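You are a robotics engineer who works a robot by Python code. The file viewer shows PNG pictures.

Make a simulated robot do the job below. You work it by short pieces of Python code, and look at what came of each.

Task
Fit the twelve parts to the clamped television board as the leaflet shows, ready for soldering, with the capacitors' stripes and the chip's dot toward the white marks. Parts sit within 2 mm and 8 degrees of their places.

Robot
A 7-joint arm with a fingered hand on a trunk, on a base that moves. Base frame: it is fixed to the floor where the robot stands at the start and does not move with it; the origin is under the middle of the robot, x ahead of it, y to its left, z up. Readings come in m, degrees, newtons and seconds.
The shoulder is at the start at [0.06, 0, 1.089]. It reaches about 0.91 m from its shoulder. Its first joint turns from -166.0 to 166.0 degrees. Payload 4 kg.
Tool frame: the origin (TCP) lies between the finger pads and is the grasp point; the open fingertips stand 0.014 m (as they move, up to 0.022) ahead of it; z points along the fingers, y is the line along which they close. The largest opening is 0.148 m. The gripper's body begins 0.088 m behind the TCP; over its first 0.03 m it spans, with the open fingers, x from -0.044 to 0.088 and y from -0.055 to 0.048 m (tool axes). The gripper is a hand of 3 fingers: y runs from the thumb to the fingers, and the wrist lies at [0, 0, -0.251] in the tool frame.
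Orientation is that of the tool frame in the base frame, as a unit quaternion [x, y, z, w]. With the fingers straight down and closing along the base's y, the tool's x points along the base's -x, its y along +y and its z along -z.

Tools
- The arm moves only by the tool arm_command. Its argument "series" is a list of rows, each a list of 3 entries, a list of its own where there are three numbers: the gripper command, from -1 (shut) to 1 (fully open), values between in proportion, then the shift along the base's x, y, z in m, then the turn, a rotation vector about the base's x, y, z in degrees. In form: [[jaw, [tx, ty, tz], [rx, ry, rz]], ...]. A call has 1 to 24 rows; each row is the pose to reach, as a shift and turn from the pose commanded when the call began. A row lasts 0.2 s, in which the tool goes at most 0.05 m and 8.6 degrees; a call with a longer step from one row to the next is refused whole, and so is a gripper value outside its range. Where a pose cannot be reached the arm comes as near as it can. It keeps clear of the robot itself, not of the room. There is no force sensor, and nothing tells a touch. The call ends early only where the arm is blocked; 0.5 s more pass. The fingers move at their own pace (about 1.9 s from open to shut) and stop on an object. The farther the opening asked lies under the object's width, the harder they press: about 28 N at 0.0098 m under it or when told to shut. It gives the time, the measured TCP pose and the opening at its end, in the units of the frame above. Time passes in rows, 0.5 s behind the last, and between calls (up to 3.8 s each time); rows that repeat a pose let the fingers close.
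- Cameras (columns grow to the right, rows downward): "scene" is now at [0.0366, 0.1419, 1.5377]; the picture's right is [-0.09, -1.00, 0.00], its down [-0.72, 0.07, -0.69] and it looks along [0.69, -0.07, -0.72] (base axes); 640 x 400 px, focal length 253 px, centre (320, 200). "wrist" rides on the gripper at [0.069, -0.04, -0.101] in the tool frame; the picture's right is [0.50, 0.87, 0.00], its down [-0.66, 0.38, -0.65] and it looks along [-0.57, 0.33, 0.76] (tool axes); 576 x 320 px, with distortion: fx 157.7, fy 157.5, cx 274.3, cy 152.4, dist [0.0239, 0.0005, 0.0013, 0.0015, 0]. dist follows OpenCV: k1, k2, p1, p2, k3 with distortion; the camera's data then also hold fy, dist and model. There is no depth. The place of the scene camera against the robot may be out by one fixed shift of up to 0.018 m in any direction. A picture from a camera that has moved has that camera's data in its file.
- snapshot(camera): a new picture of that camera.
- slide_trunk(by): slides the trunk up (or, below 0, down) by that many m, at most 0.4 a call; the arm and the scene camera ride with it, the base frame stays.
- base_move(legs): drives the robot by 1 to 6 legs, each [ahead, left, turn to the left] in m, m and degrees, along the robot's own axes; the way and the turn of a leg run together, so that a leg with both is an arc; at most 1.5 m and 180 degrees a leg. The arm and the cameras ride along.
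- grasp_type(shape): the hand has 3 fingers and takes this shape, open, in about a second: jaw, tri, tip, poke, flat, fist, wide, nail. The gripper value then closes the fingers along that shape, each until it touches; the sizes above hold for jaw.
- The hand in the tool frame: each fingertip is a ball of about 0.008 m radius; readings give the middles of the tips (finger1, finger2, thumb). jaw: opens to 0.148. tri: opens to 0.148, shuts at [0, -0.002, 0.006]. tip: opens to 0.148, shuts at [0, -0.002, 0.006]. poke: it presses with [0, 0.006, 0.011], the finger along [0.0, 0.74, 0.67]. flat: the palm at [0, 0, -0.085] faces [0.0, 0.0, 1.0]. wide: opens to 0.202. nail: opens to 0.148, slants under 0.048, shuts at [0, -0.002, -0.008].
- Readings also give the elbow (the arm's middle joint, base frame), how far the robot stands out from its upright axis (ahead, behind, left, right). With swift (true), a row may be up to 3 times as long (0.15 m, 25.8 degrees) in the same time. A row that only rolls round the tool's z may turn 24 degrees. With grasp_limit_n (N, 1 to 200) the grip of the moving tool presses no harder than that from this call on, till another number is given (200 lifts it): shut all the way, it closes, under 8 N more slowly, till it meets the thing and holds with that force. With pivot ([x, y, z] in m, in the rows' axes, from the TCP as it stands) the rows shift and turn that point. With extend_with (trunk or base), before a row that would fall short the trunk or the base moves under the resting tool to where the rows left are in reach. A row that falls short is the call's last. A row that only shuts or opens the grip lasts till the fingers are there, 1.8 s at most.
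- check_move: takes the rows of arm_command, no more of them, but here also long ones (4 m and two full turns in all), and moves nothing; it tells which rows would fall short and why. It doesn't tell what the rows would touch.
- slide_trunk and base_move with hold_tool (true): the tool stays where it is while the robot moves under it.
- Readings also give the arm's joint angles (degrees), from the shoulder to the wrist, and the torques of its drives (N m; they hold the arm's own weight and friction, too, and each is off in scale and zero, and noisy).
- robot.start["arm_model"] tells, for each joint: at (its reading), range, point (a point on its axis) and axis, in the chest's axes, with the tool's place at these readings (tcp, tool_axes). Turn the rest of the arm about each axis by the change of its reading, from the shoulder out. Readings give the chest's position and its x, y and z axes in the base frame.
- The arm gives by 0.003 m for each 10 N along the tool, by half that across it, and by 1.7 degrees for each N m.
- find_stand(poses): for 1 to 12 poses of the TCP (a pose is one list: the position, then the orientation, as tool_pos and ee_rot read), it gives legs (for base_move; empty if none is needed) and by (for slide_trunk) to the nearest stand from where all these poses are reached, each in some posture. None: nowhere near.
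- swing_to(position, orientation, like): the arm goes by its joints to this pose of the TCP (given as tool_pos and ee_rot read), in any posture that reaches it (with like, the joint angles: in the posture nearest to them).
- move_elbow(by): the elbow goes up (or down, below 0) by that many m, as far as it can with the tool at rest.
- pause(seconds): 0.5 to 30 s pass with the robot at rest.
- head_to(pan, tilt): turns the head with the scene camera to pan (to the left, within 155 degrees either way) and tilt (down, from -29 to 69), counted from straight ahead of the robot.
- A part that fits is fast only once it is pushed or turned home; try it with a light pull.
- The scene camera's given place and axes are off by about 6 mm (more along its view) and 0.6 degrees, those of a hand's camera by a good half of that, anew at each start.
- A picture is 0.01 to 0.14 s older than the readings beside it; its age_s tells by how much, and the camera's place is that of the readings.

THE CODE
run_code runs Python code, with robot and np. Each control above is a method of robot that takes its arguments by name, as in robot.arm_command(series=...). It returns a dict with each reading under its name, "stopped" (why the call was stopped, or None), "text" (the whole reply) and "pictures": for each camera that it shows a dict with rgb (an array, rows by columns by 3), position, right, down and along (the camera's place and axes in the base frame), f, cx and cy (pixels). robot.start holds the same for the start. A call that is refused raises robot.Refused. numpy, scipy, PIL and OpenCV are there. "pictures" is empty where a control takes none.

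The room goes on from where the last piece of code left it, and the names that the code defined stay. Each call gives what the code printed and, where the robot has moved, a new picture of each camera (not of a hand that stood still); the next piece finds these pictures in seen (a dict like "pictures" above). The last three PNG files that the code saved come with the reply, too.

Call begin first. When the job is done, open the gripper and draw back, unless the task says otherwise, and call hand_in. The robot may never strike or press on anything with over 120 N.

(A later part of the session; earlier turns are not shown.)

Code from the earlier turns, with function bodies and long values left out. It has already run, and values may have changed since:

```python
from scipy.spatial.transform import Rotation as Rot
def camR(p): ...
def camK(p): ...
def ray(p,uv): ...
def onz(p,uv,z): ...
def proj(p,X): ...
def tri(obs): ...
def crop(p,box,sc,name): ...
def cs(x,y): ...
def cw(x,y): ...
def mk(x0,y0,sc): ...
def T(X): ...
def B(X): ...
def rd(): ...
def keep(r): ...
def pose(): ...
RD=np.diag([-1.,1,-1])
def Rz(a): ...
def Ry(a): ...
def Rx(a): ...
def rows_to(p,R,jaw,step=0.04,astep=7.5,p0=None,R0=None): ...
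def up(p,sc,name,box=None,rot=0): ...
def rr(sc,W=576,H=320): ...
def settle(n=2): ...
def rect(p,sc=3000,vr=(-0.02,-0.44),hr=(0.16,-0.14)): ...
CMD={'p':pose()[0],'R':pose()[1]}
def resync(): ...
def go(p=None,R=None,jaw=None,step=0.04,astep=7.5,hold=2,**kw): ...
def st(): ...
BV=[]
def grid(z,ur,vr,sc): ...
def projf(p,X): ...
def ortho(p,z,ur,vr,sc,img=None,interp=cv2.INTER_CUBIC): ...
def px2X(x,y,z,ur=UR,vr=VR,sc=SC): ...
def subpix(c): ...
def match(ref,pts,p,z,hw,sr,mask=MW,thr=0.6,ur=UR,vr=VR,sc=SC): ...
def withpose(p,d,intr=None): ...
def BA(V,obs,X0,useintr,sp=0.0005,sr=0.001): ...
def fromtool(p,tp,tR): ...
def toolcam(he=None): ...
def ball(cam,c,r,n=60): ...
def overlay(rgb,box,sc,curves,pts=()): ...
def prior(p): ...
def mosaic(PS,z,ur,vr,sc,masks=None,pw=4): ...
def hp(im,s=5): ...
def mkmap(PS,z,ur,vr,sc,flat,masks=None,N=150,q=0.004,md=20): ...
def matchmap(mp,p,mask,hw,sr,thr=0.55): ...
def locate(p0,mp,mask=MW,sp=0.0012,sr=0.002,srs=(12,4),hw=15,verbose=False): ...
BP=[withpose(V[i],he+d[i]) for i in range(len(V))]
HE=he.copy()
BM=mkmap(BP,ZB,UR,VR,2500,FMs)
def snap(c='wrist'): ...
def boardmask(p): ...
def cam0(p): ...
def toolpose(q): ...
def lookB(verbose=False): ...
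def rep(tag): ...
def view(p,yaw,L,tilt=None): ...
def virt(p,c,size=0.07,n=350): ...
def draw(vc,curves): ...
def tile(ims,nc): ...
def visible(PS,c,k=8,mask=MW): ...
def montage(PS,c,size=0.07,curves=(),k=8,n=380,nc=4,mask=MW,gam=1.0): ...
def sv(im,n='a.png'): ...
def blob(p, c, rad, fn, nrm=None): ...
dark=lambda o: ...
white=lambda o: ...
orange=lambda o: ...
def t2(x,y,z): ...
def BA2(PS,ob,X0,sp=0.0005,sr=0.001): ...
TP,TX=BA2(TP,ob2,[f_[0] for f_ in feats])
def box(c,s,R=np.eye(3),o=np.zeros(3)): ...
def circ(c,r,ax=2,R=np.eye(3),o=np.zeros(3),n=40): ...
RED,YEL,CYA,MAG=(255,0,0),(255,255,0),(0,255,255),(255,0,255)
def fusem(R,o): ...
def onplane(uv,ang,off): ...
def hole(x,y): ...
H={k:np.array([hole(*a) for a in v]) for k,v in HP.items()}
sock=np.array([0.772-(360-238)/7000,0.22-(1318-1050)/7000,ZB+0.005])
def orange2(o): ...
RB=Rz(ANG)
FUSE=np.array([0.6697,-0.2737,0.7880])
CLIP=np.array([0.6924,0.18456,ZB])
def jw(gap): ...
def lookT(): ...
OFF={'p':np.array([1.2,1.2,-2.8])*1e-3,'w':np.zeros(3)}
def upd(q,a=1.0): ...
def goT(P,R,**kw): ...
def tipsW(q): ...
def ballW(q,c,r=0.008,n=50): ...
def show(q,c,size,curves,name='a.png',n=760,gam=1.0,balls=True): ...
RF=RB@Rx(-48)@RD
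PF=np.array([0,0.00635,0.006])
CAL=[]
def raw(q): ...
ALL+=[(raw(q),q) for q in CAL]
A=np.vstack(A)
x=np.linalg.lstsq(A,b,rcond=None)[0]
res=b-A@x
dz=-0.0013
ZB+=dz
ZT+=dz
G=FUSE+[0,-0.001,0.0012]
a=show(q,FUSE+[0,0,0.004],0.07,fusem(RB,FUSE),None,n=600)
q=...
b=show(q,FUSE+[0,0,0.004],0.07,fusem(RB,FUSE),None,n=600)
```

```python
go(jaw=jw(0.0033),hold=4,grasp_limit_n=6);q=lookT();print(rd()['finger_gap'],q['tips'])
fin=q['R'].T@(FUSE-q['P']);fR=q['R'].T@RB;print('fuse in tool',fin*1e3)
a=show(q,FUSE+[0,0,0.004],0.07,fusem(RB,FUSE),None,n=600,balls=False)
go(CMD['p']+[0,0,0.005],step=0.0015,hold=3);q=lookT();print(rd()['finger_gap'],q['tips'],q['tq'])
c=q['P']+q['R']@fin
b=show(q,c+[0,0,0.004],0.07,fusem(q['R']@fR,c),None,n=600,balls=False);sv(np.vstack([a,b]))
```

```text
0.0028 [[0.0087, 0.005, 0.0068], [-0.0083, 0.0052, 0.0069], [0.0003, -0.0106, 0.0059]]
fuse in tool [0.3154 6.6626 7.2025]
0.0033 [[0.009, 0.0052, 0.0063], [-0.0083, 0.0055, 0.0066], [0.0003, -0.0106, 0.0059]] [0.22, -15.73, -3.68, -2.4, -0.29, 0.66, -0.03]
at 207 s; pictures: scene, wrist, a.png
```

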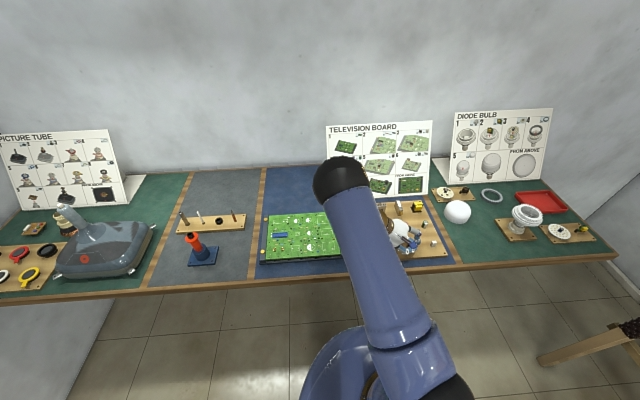

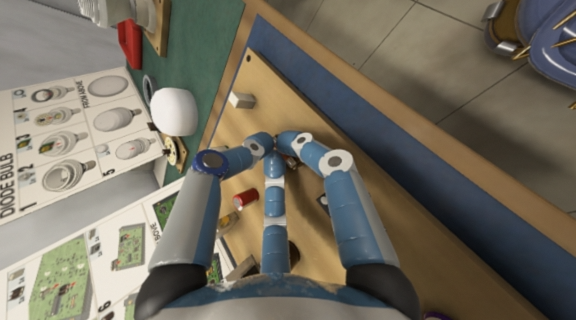

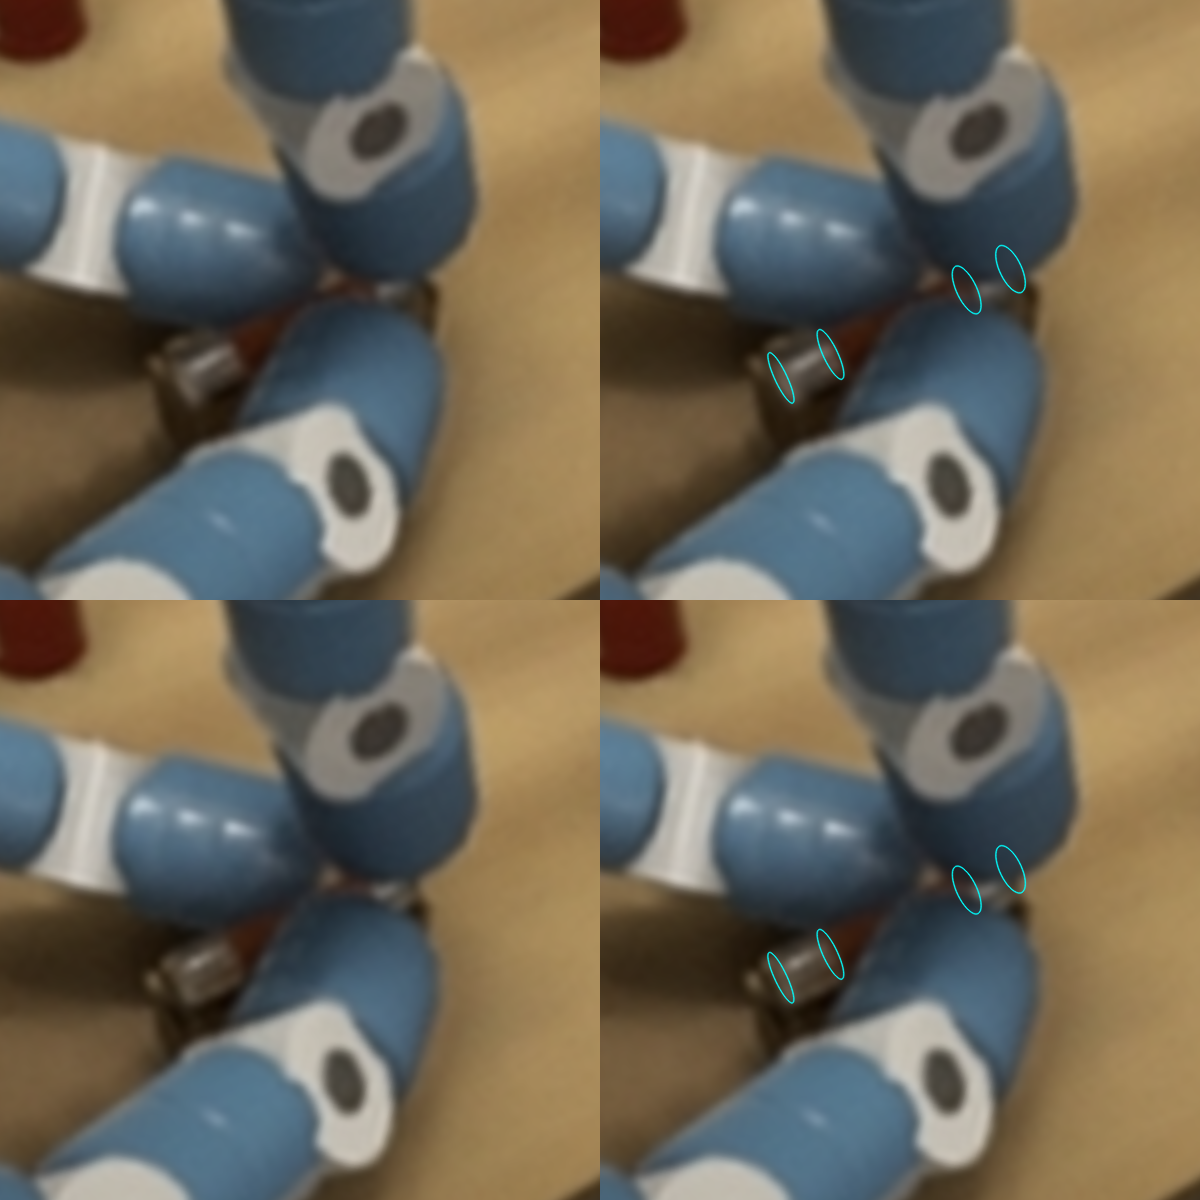

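```python
def inhand(q,size=0.06,n=500):
    c=q['P']+q['R']@fin;vc=virt(q,c,size,n);vc['rgb']=(255*(vc['rgb']/255.)**0.7).astype(np.uint8);return draw(vc,fusem(q['R']@fR,c))
ims=[inhand(q)]
keep(robot.pause(seconds=4));q=lookT();ims.append(inhand(q));print(rd()['finger_gap'],q['tips'])
go(CMD['p']+[0,0,0.006],step=0.003,hold=3);q=lookT();ims.append(inhand(q));print(rd()['finger_gap'],q['tips'])
sv(tile(ims,3))
```

```text
0.0034 [[0.0076, 0.0054, 0.0062], [-0.0083, 0.0055, 0.0066], [0.0003, -0.0106, 0.0059]]
0.0044 [[0.0093, 0.0047, 0.0062], [-0.0075, 0.0053, 0.0048], [0.0003, -0.0106, 0.0059]]
at 212 s; pictures: scene, wrist, a.png
```

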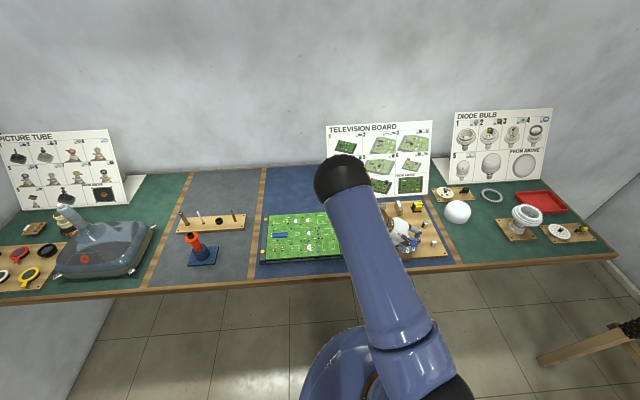

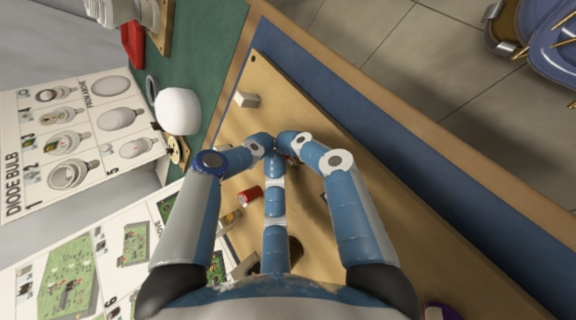

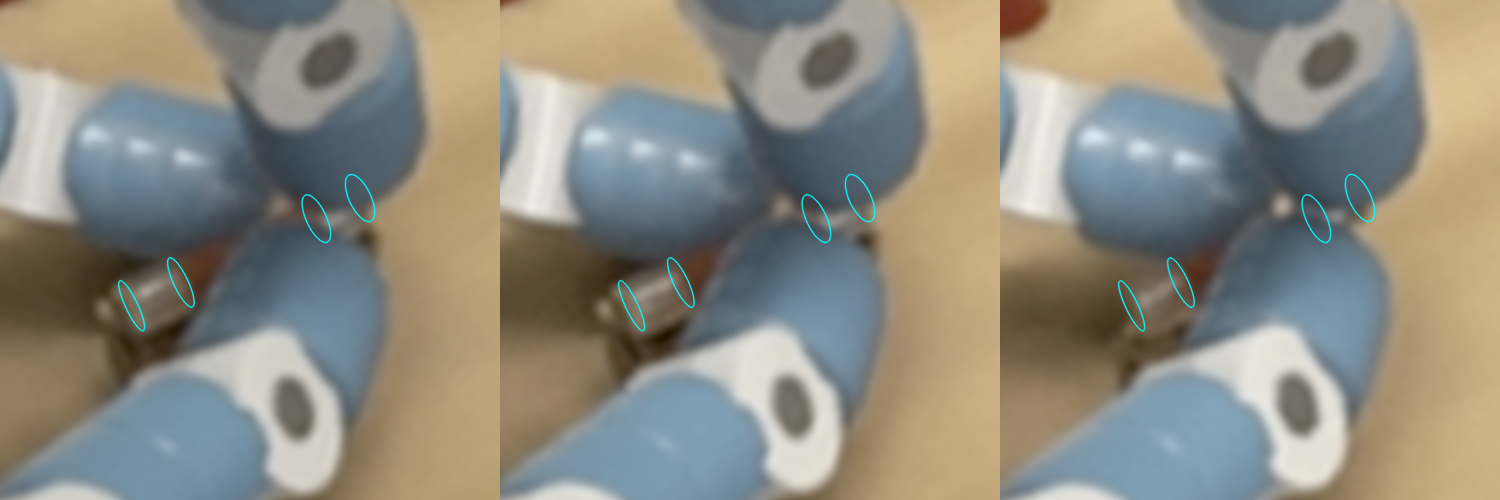

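```python
q_hi=q
go(CMD['p']+[0,0,-0.006],step=0.003,hold=2);q=lookT();print(rd()['finger_gap'],q['tips'])
def raw_(q,n=760):
    c=q['P']+q['R']@fin;vc=virt(q,c,0.05,n);return (255*(vc['rgb']/255.)**0.6).astype(np.uint8)
sv(np.hstack([raw_(q_hi),raw_(q)]))
```

```text
0.0035 [[0.0074, 0.0048, 0.0046], [-0.0058, 0.0044, 0.0044], [0.0003, -0.0106, 0.0059]]
at 214 s; pictures: scene, wrist, a.png
```

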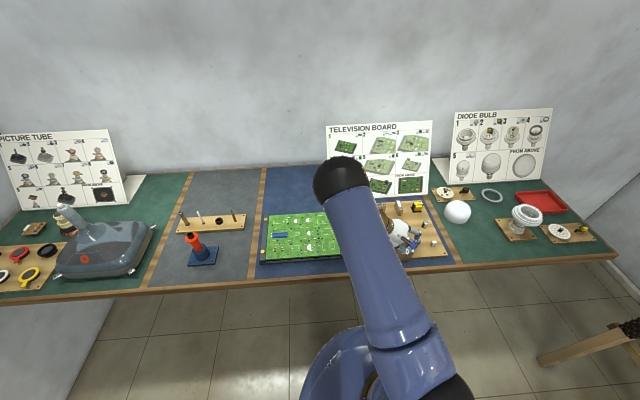

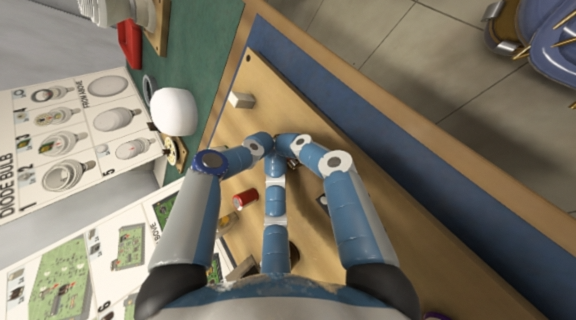

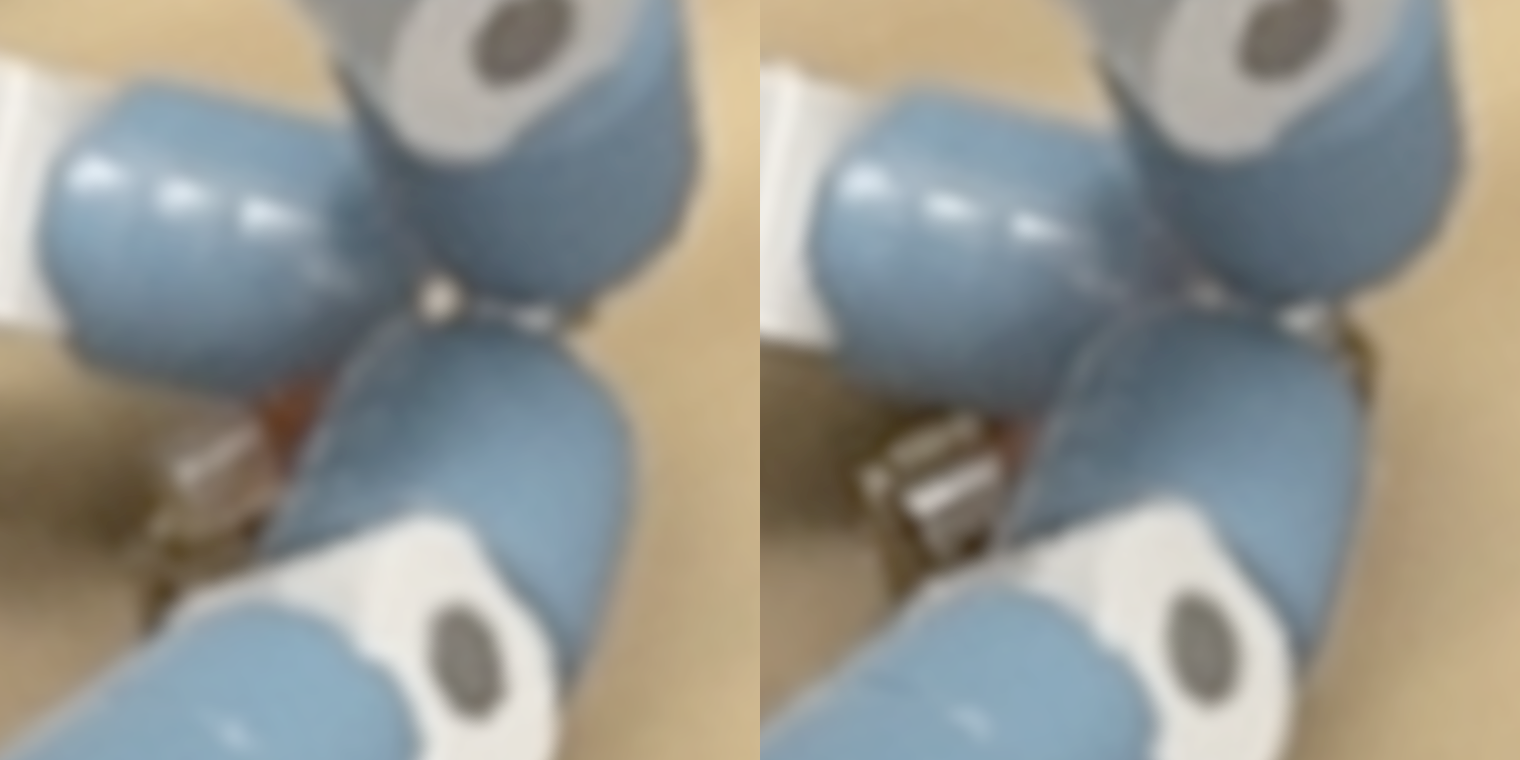

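```python
go(CMD['p']+[0,0,0.003],hold=1);go(jaw=jw(0.020),hold=2);go(jaw=jw(0.014),hold=2)
PF=np.array([0,0.0055,0.006])
q=lookT();upd(q,0.3)
goT(FUSE+[0,-0.001,0.004]-RF@PF,RF,hold=3,step=0.003);q=lookT();upd(q,0.3);print((q['P']+q['R']@PF-FUSE)*1e3,q['tq'],q['tips'],OFF)
goT(FUSE+[0,-0.001,0.0008]-RF@PF,RF,hold=3,step=0.003);q=lookT();print((q['P']+q['R']@PF-FUSE)*1e3,q['tq'],q['tips'])
show(q,FUSE,0.045,fusem(RB,FUSE)+[(box([0,0,0],[0,.032,0],RB,FUSE),YEL)],gam=0.6);
```

```text
[ 0.4768 -0.0667  3.4055] [0.12, -16.36, -3.91, -2.12, -0.27, 0.58, -0.03] [[0.0128, 0.007, 0.0058], [-0.0126, 0.007, 0.0066], [0.0001, -0.0152, 0.0058]] {'p': array([ 0.0007, -0.0006,  0.0011]), 'w': array([0.0009, 0.0001, 0.0036])}
[1.0587 0.9045 2.2549] [0.18, -15.91, -3.77, -2.33, -0.29, 0.62, -0.05] [[0.0128, 0.007, 0.0058], [-0.0126, 0.007, 0.0066], [0.0001, -0.0152, 0.0058]]
at 220 s; pictures: scene, wrist, a.png
```

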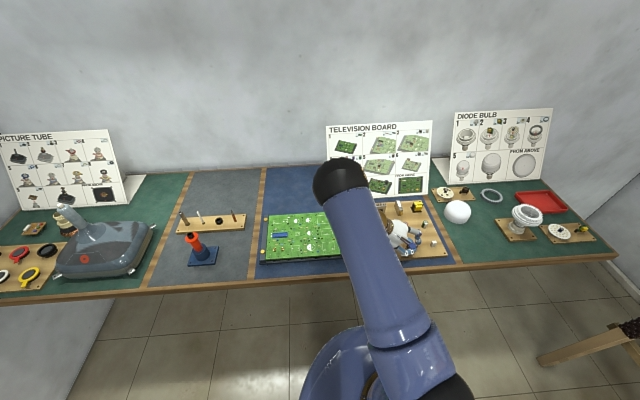

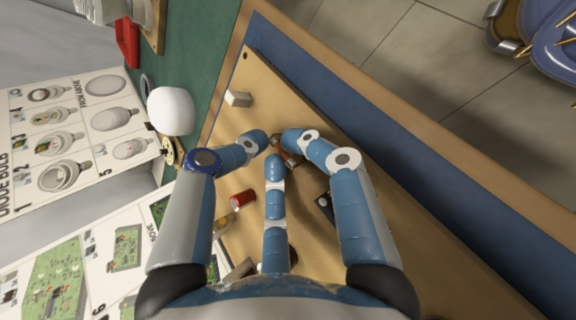

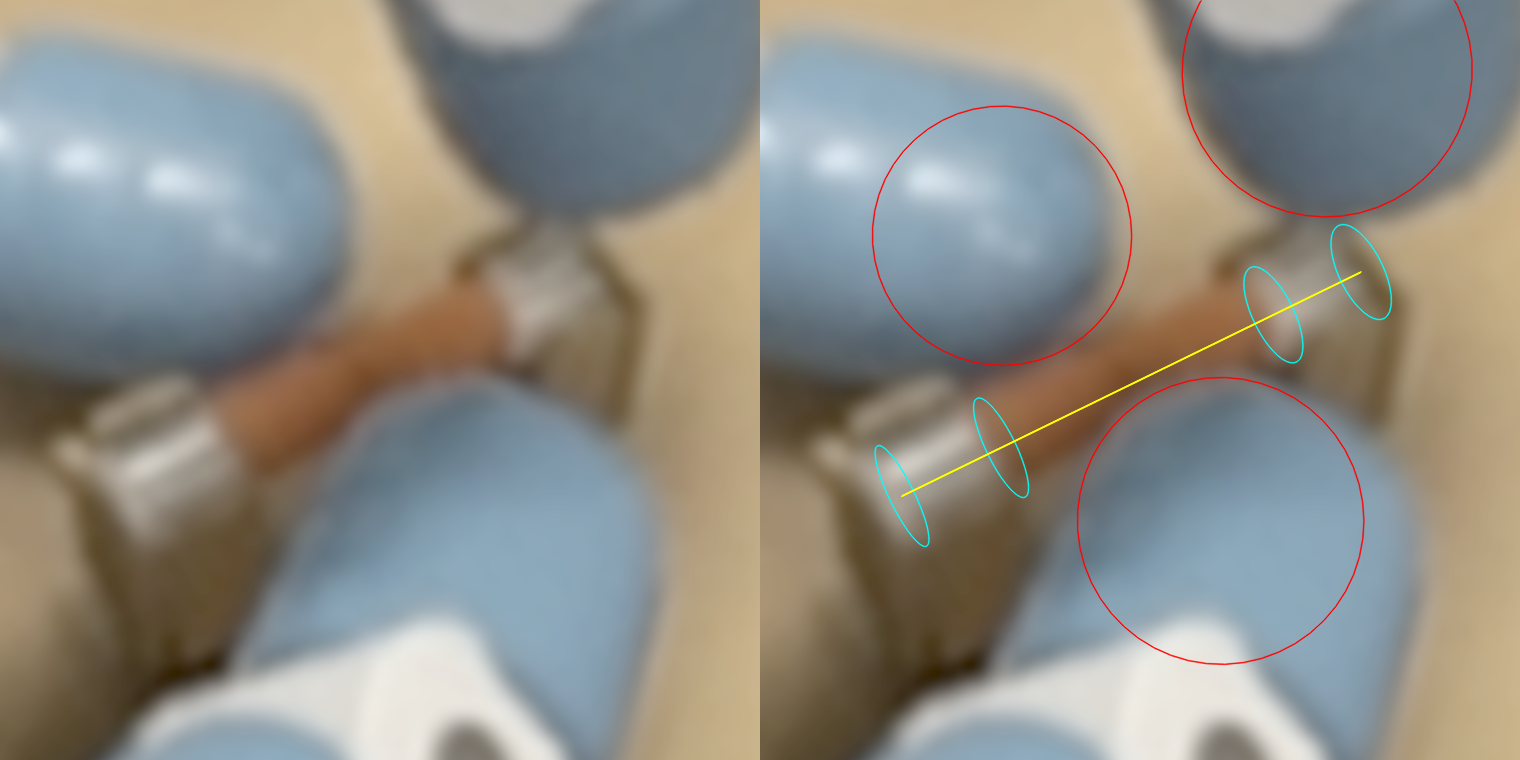

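```python
go(jaw=jw(0.0103),hold=3,grasp_limit_n=4)
go(CMD['p']+[0,0,-0.0016],hold=3);q=lookT();print((q['P']+q['R']@PF-FUSE)*1e3,q['tq'],q['tips'])
fin=PF+RF.T@np.array([0,0.0005,0.0003]);fR=RF.T@RB
ims=[inhand(q,0.05)]
go(jaw=jw(0.0066),hold=4);q=lookT();print(rd()['finger_gap'],q['tips']);ims.append(inhand(q,0.05))
go(CMD['p']+[0,0,0.006],step=0.002,hold=2);q=lookT();print(rd()['finger_gap'],q['tips']);ims.append(inhand(q,0.05))
for k in range(3):
    keep(robot.pause(seconds=3));q=lookT();print(rd()['t'],rd()['finger_gap'],q['tips']);ims.append(inhand(q,0.05))
sv(tile(ims,3))
```

```text
[ 1.1183 -0.1418 -1.2072] [0.32, -16.13, -3.88, -2.12, -0.3, 0.61, -0.06] [[0.0121, 0.0065, 0.006], [-0.0113, 0.0064, 0.0057], [0.0, -0.0129, 0.0062]]
0.0096 [[0.0105, 0.0037, 0.0045], [-0.0093, 0.0037, 0.0047], [0.0003, -0.0095, 0.0047]]
0.0095 [[0.0091, 0.0046, 0.0056], [-0.0101, 0.0039, 0.0055], [-0.0003, -0.0094, 0.0051]]
227.6 0.0095 [[0.0091, 0.0046, 0.0056], [-0.0101, 0.0039, 0.0055], [-0.0003, -0.0094, 0.0051]]
230.6 0.0095 [[0.0091, 0.0046, 0.0056], [-0.0101, 0.0039, 0.0055], [-0.0003, -0.0094, 0.0051]]
233.6 0.0095 [[0.0091, 0.0046, 0.0056], [-0.0101, 0.0039, 0.0055], [-0.0003, -0.0094, 0.0051]]
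at 234 s; pictures: scene, wrist, a.png
```

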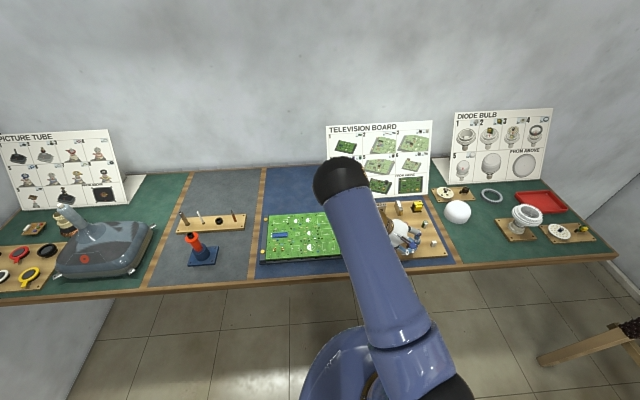

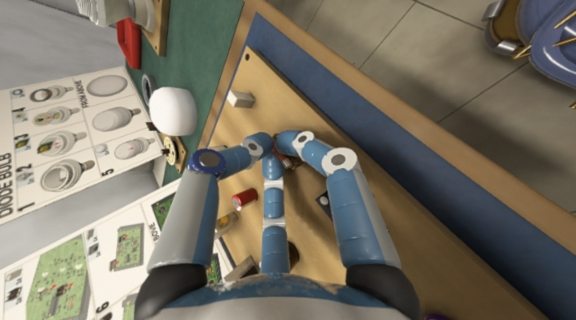

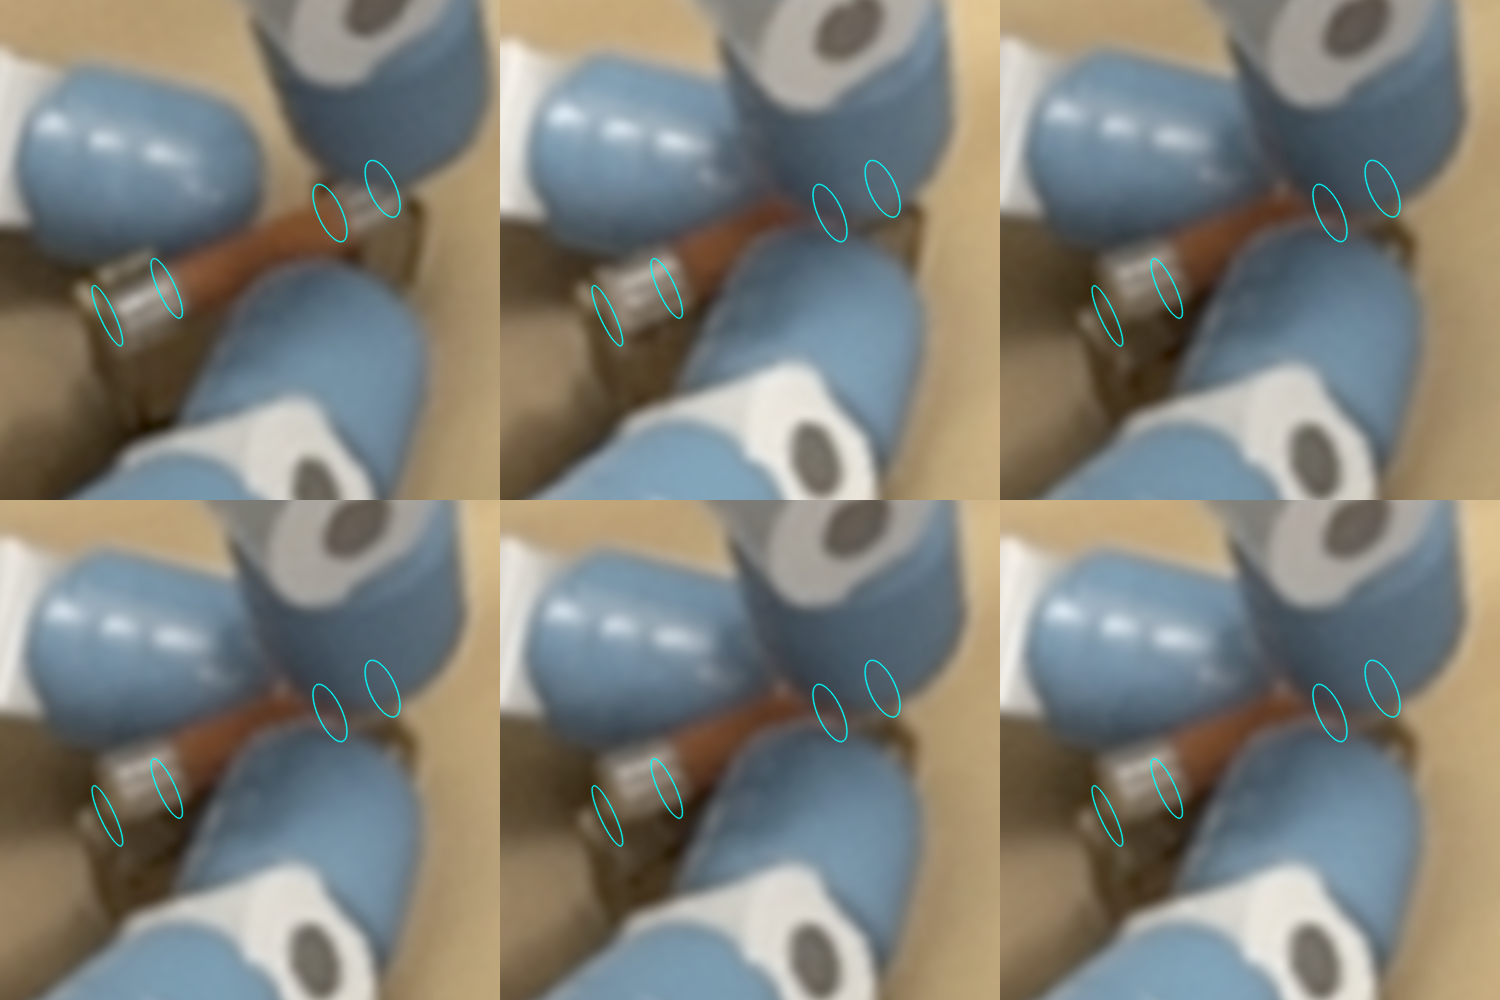

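```python
fin=PF+RF.T@np.array([0,-0.0002,0.0025])
go(CMD['p']+[0,0,0.05],step=0.015,hold=0)
goT(CLIP+[0,0,0.05]-RF@fin,RF,hold=3,step=0.03);q=lookB(True);upd(q);print(rd()['finger_gap'],q['tips'])
a=raw_(q);
goT(CLIP+[0,0,0.020]-RF@fin,RF,hold=3,step=0.01);q=lookB(True);upd(q);print((q['P']+q['R']@fin-CLIP)*1e3,q['tq'])
def clipm(): return [(box([0,y,0.00475],[0.0096,0.005,0.0095],RB,CLIP),YEL) for y in(-.0125,.0125)]+[(box([0,y,0.00475],[0.0096,0.001,0.0095],RB,CLIP),YEL) for y in(-.0172,.0172)]
c=q['P']+q['R']@fin
b=show(q,c,0.05,fusem(q['R']@fR,c)+clipm(),'a.png',gam=0.6,balls=False);sv(a,'b.png')
```

```text
loc n 49 / 54 med 0.16 shift mm [-0.45  0.16 -0.81] deg [0.06 0.   0.02]
0.0088 [[0.0091, 0.0046, 0.0056], [-0.0101, 0.0039, 0.0055], [-0.0001, -0.0089, 0.0042]]
loc n 47 / 49 med 0.16 shift mm [-0.19 -0.39 -0.67] deg [ 0.01 -0.01 -0.04]
[-0.5196 -0.1126 21.2699] [0.19, -21.37, -1.38, -4.82, -0.51, 0.61, -0.04]
at 240 s; pictures: scene, wrist, a.png, b.png
```

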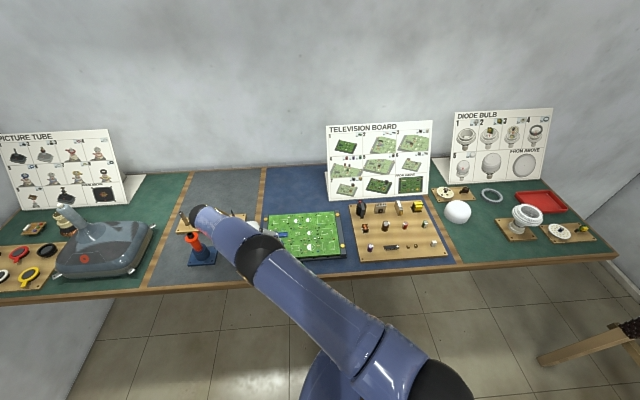

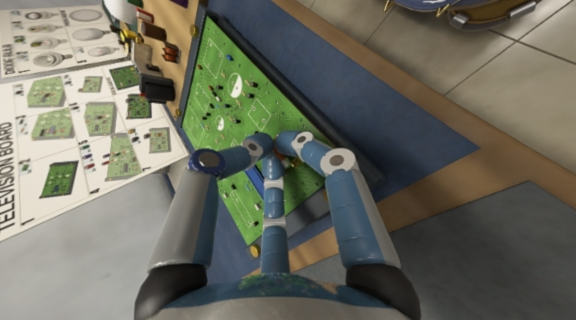

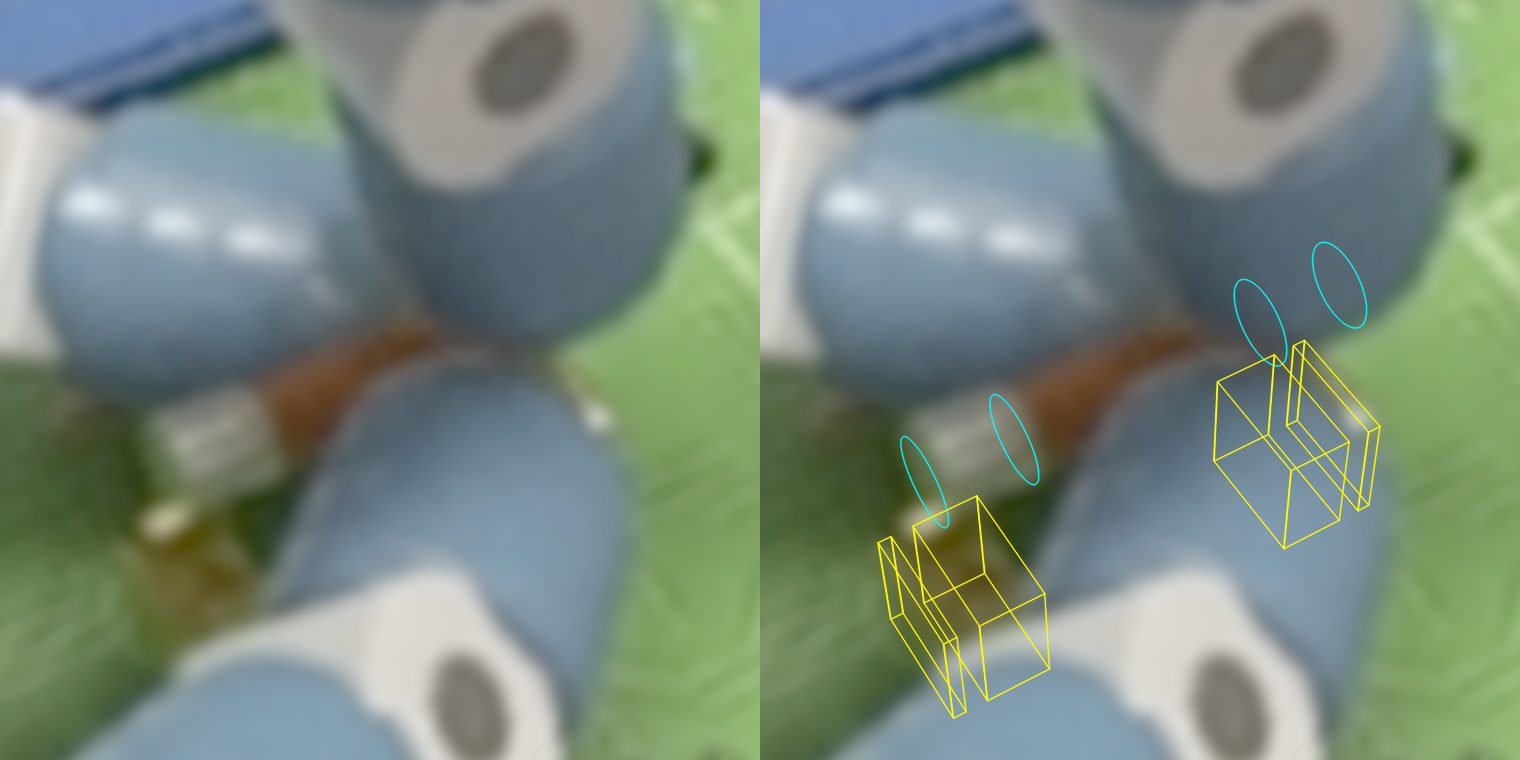

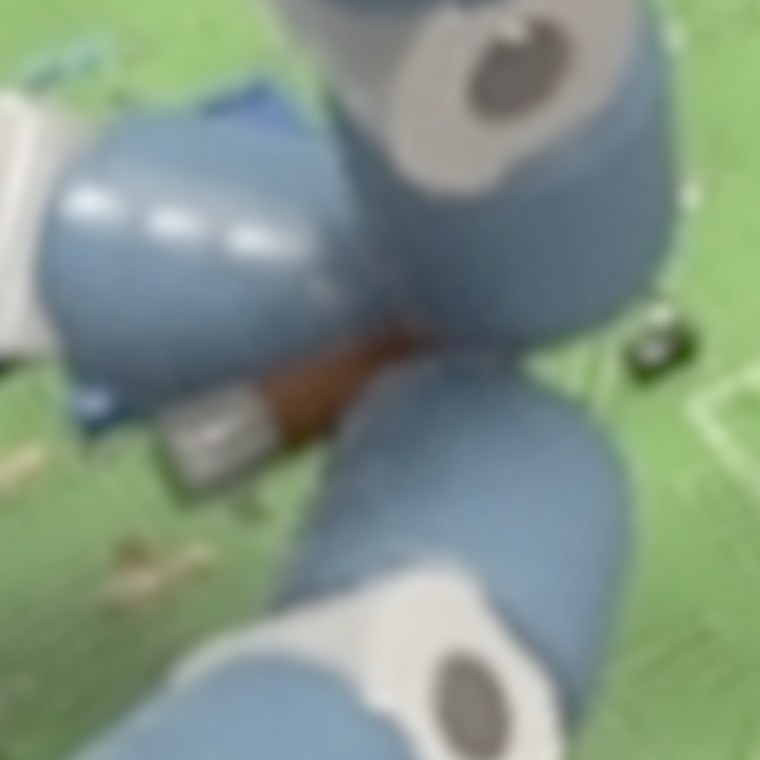

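```python
fin=PF+RF.T@np.array([0.0003,-0.0011,0.0037])
def servo(target,R,pin,tol=0.00035,n=5,look=None,step=0.004,ztol=0.0006,verbose=True):
    look=look or lookB
    for i in range(n):
        goT(target-R@pin,R,hold=3,step=step);q=look();e=q['P']+q['R']@pin-target;w=Rot.from_matrix(q['R']@R.T).as_rotvec(degrees=True)
        if verbose: print('  err mm',(e*1e3).round(2),'deg',w.round(2),'n',q.get('n'),'tq',q['tq'][1],q['tq'][3])
        if np.hypot(e[0],e[1])<tol and abs(e[2])<ztol: break
        upd(q,0.7)
    return q
q=servo(CLIP+[0,0,0.0135],RF,fin)
c=q['P']+q['R']@fin
show(q,c,0.05,fusem(q['R']@fR,c)+clipm(),'a.png',gam=0.6,balls=False);print(q['tips'])
```

```text
err mm [-0.82 -0.07  2.03] deg [ 0.27 -0.36 -0.22] n 48 tq -20.97 -4.74
  err mm [ 0.1  -0.13  0.97] deg [-0.07 -0.01  0.09] n 53 tq -21.23 -4.83
  err mm [ 0.15 -0.02  0.86] deg [-0.08 -0.02  0.06] n 47 tq -20.53 -4.94
  err mm [-0.1  -0.41  0.04] deg [-0.07 -0.07  0.08] n 46 tq -19.62 -4.7
  err mm [ 0.4  -0.24 -0.52] deg [-0.08 -0.01  0.08] n 48 tq -20.4 -4.59
[[0.0091, 0.0046, 0.0056], [-0.0089, 0.0031, 0.0053], [-0.0007, -0.0086, 0.0042]]
at 245 s; pictures: scene, wrist, a.png
```

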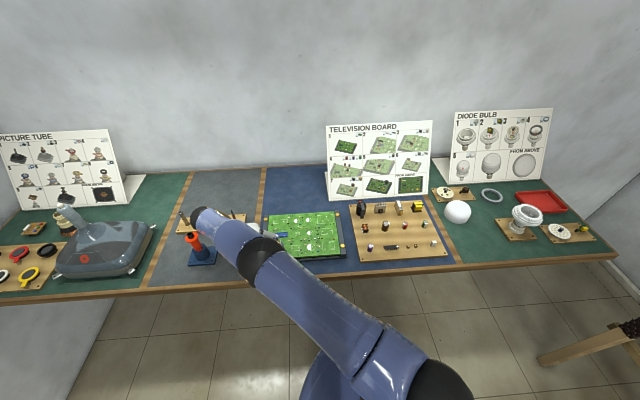

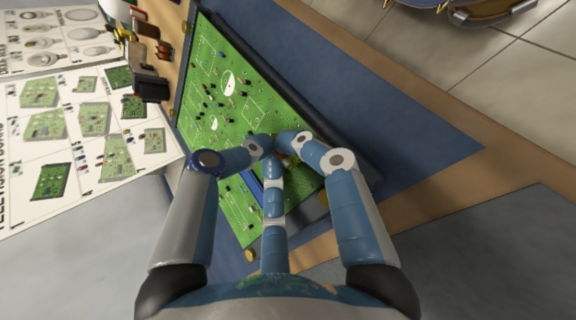

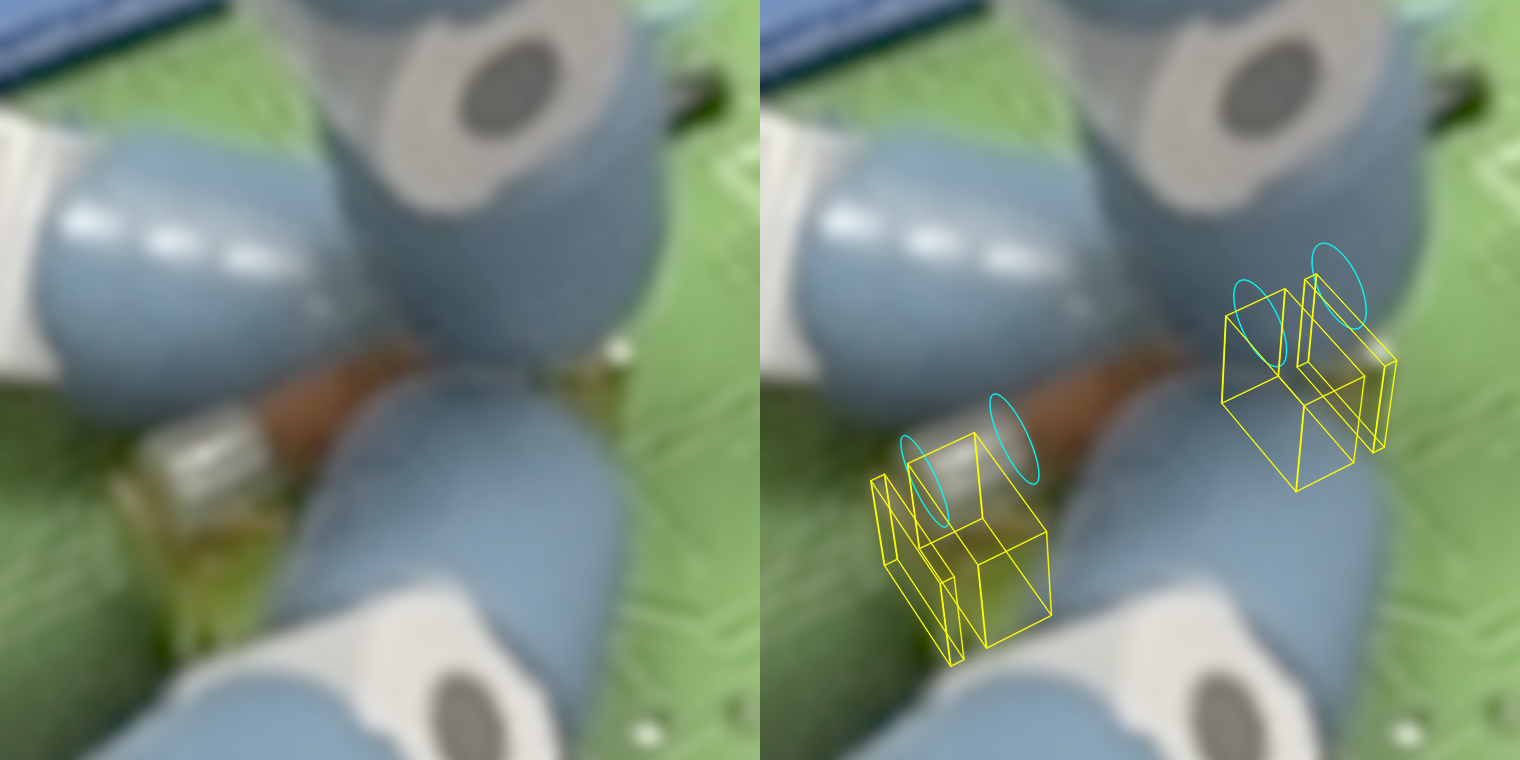

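```python
go(CMD['p']+[-0.0002,0.0002,-0.001],hold=3);q=lookB();print((q['P']+q['R']@fin-CLIP)*1e3,q['tq'])
a=show(q,CLIP+[0,0,0.008],0.05,[],None,gam=0.6,balls=False,n=500)[:,:500]
go(jaw=jw(0.0135),hold=3);q=lookB();print((q['P']+q['R']@fin-CLIP)*1e3,q['tq'],q['tips'])
b=show(q,CLIP+[0,0,0.008],0.05,[],None,gam=0.6,balls=False,n=500)[:,:500]
go(CMD['p']+[0,0,0.003],hold=1);go(jaw=jw(0.019),hold=1)
go(CMD['p']+[0,0,0.04],step=0.008,hold=0)
goT(CLIP+[0.02,0,0.06],RB@Rz(-30)@RD,hold=3);q=lookB(True);upd(q)
c=show(q,CLIP+[0,0,0.008],0.05,fusem(RB,CLIP+[0,0,0.009]),None,gam=0.8,balls=False,n=750)
sv(np.vstack([np.hstack([a,b,b*0]),c]))
```

```text
[ 0.2513  0.1821 12.7165] [0.46, -19.52, -1.05, -4.82, -0.35, 0.0, -0.03]
[ 0.4924  0.0674 11.8256] [0.18, -21.06, -1.21, -4.8, -0.46, 0.61, -0.02] [[0.0114, 0.0035, 0.0045], [-0.0121, 0.0035, 0.0046], [0.0002, -0.0136, 0.0041]]
loc n 57 / 60 med 0.16 shift mm [-1.    0.54 -1.25] deg [-0.04 -0.01  0.07]
at 253 s; pictures: scene, wrist, a.png
```

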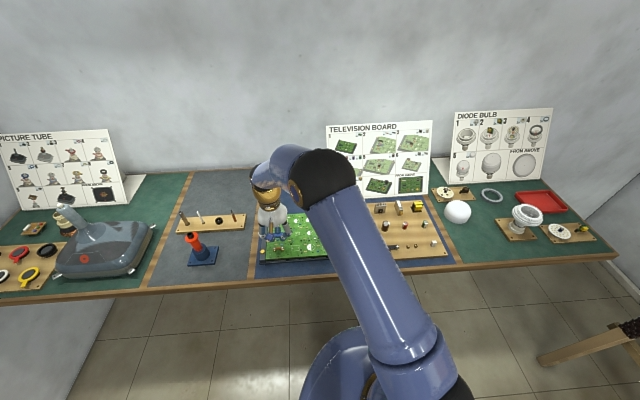

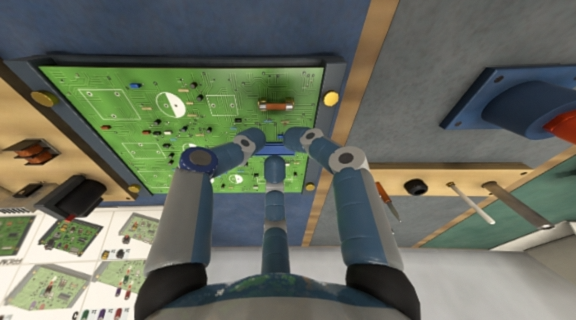

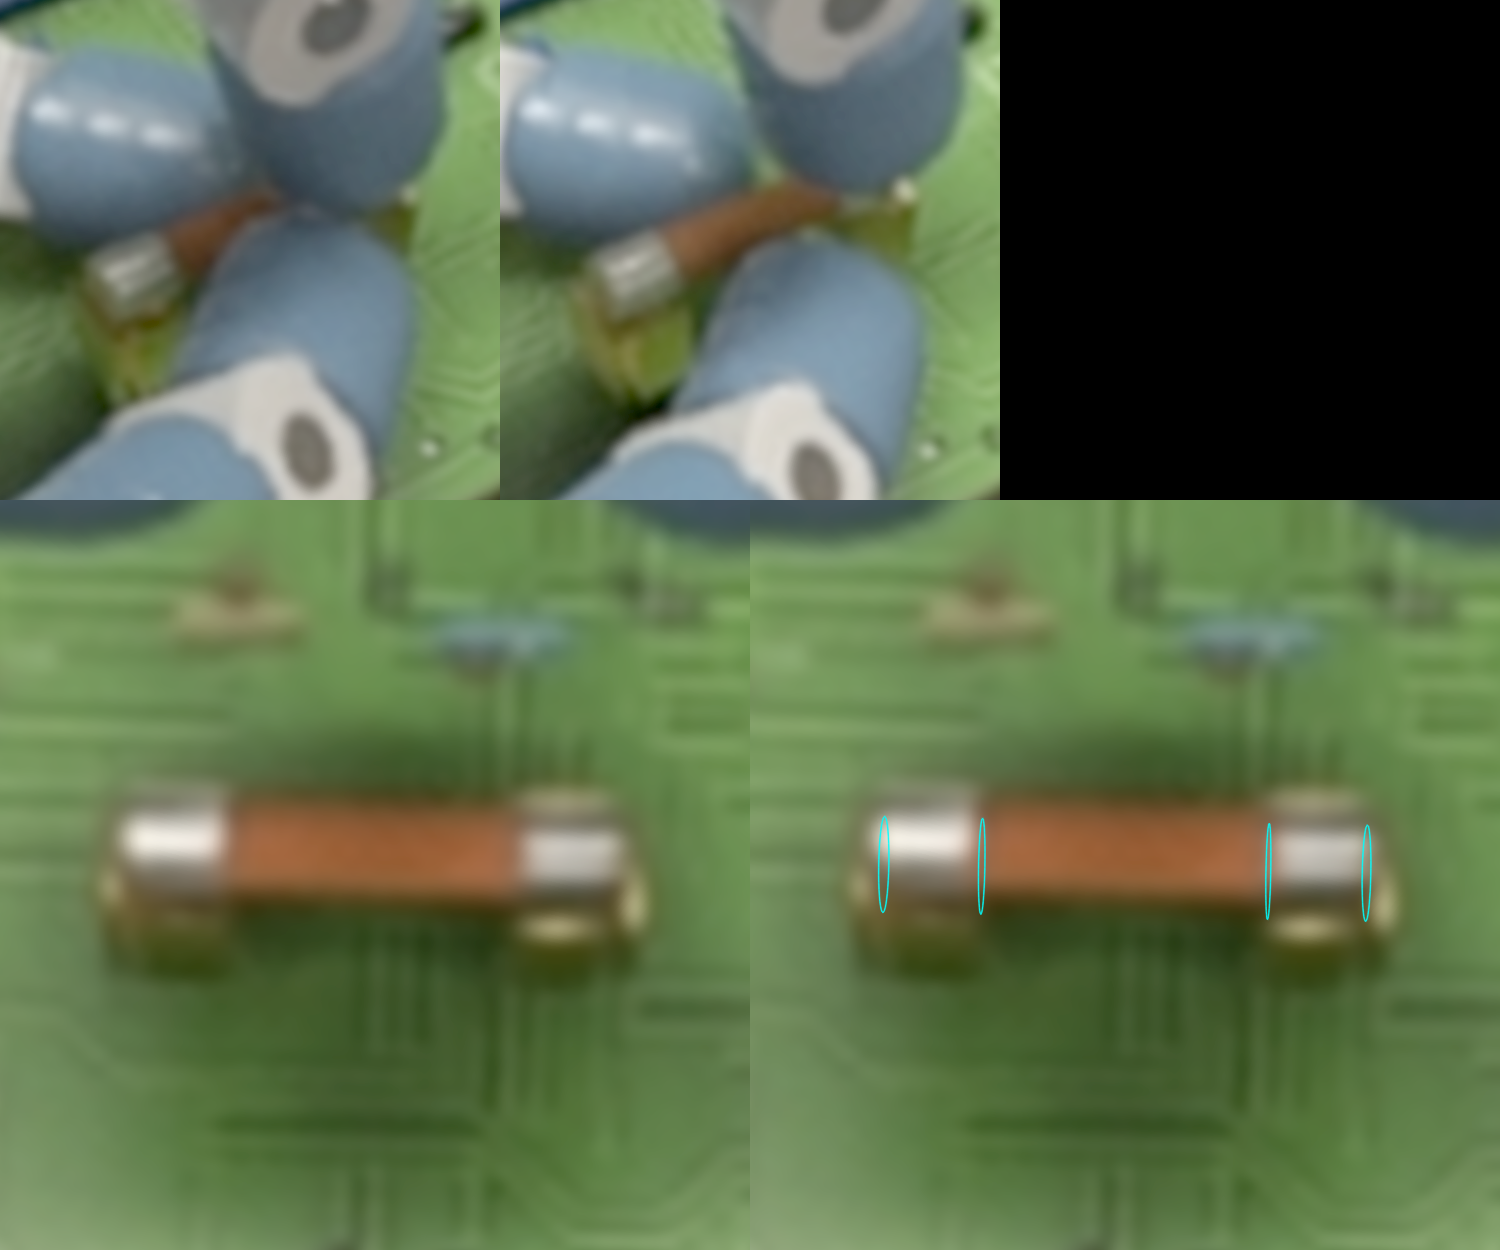

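```python
def inspect(c,specs,look=None):
    look=look or lookB;L=[]
    for du,dv,z,yaw in specs:
        goT([c[0]+du,c[1]+dv,z],Rz(yaw)@RD,hold=3);q=look();L.append(q)
        if q.get('n',0)>15: upd(q,0.5)
    return L
go(jaw=0.6,hold=0)
FS=[(0.0,0,ZB+0.04,-30),(-0.06,-0.035,ZB+0.04,-30)]
L1=inspect(CLIP,FS)
def fuseview(L,h,pitch=0,dv=0):
    R=RB@Rx(pitch);return np.vstack([show(q,CLIP+[0,0,0.008],0.05,fusem(R,CLIP+[0,dv,h])+clipm(),None,gam=0.7,balls=False,n=640) for q in L])
sv(fuseview(L1,0.011));print([q['n'] for q in L1])
```

```text
[52, 51]
at 257 s; pictures: scene, wrist, a.png
```

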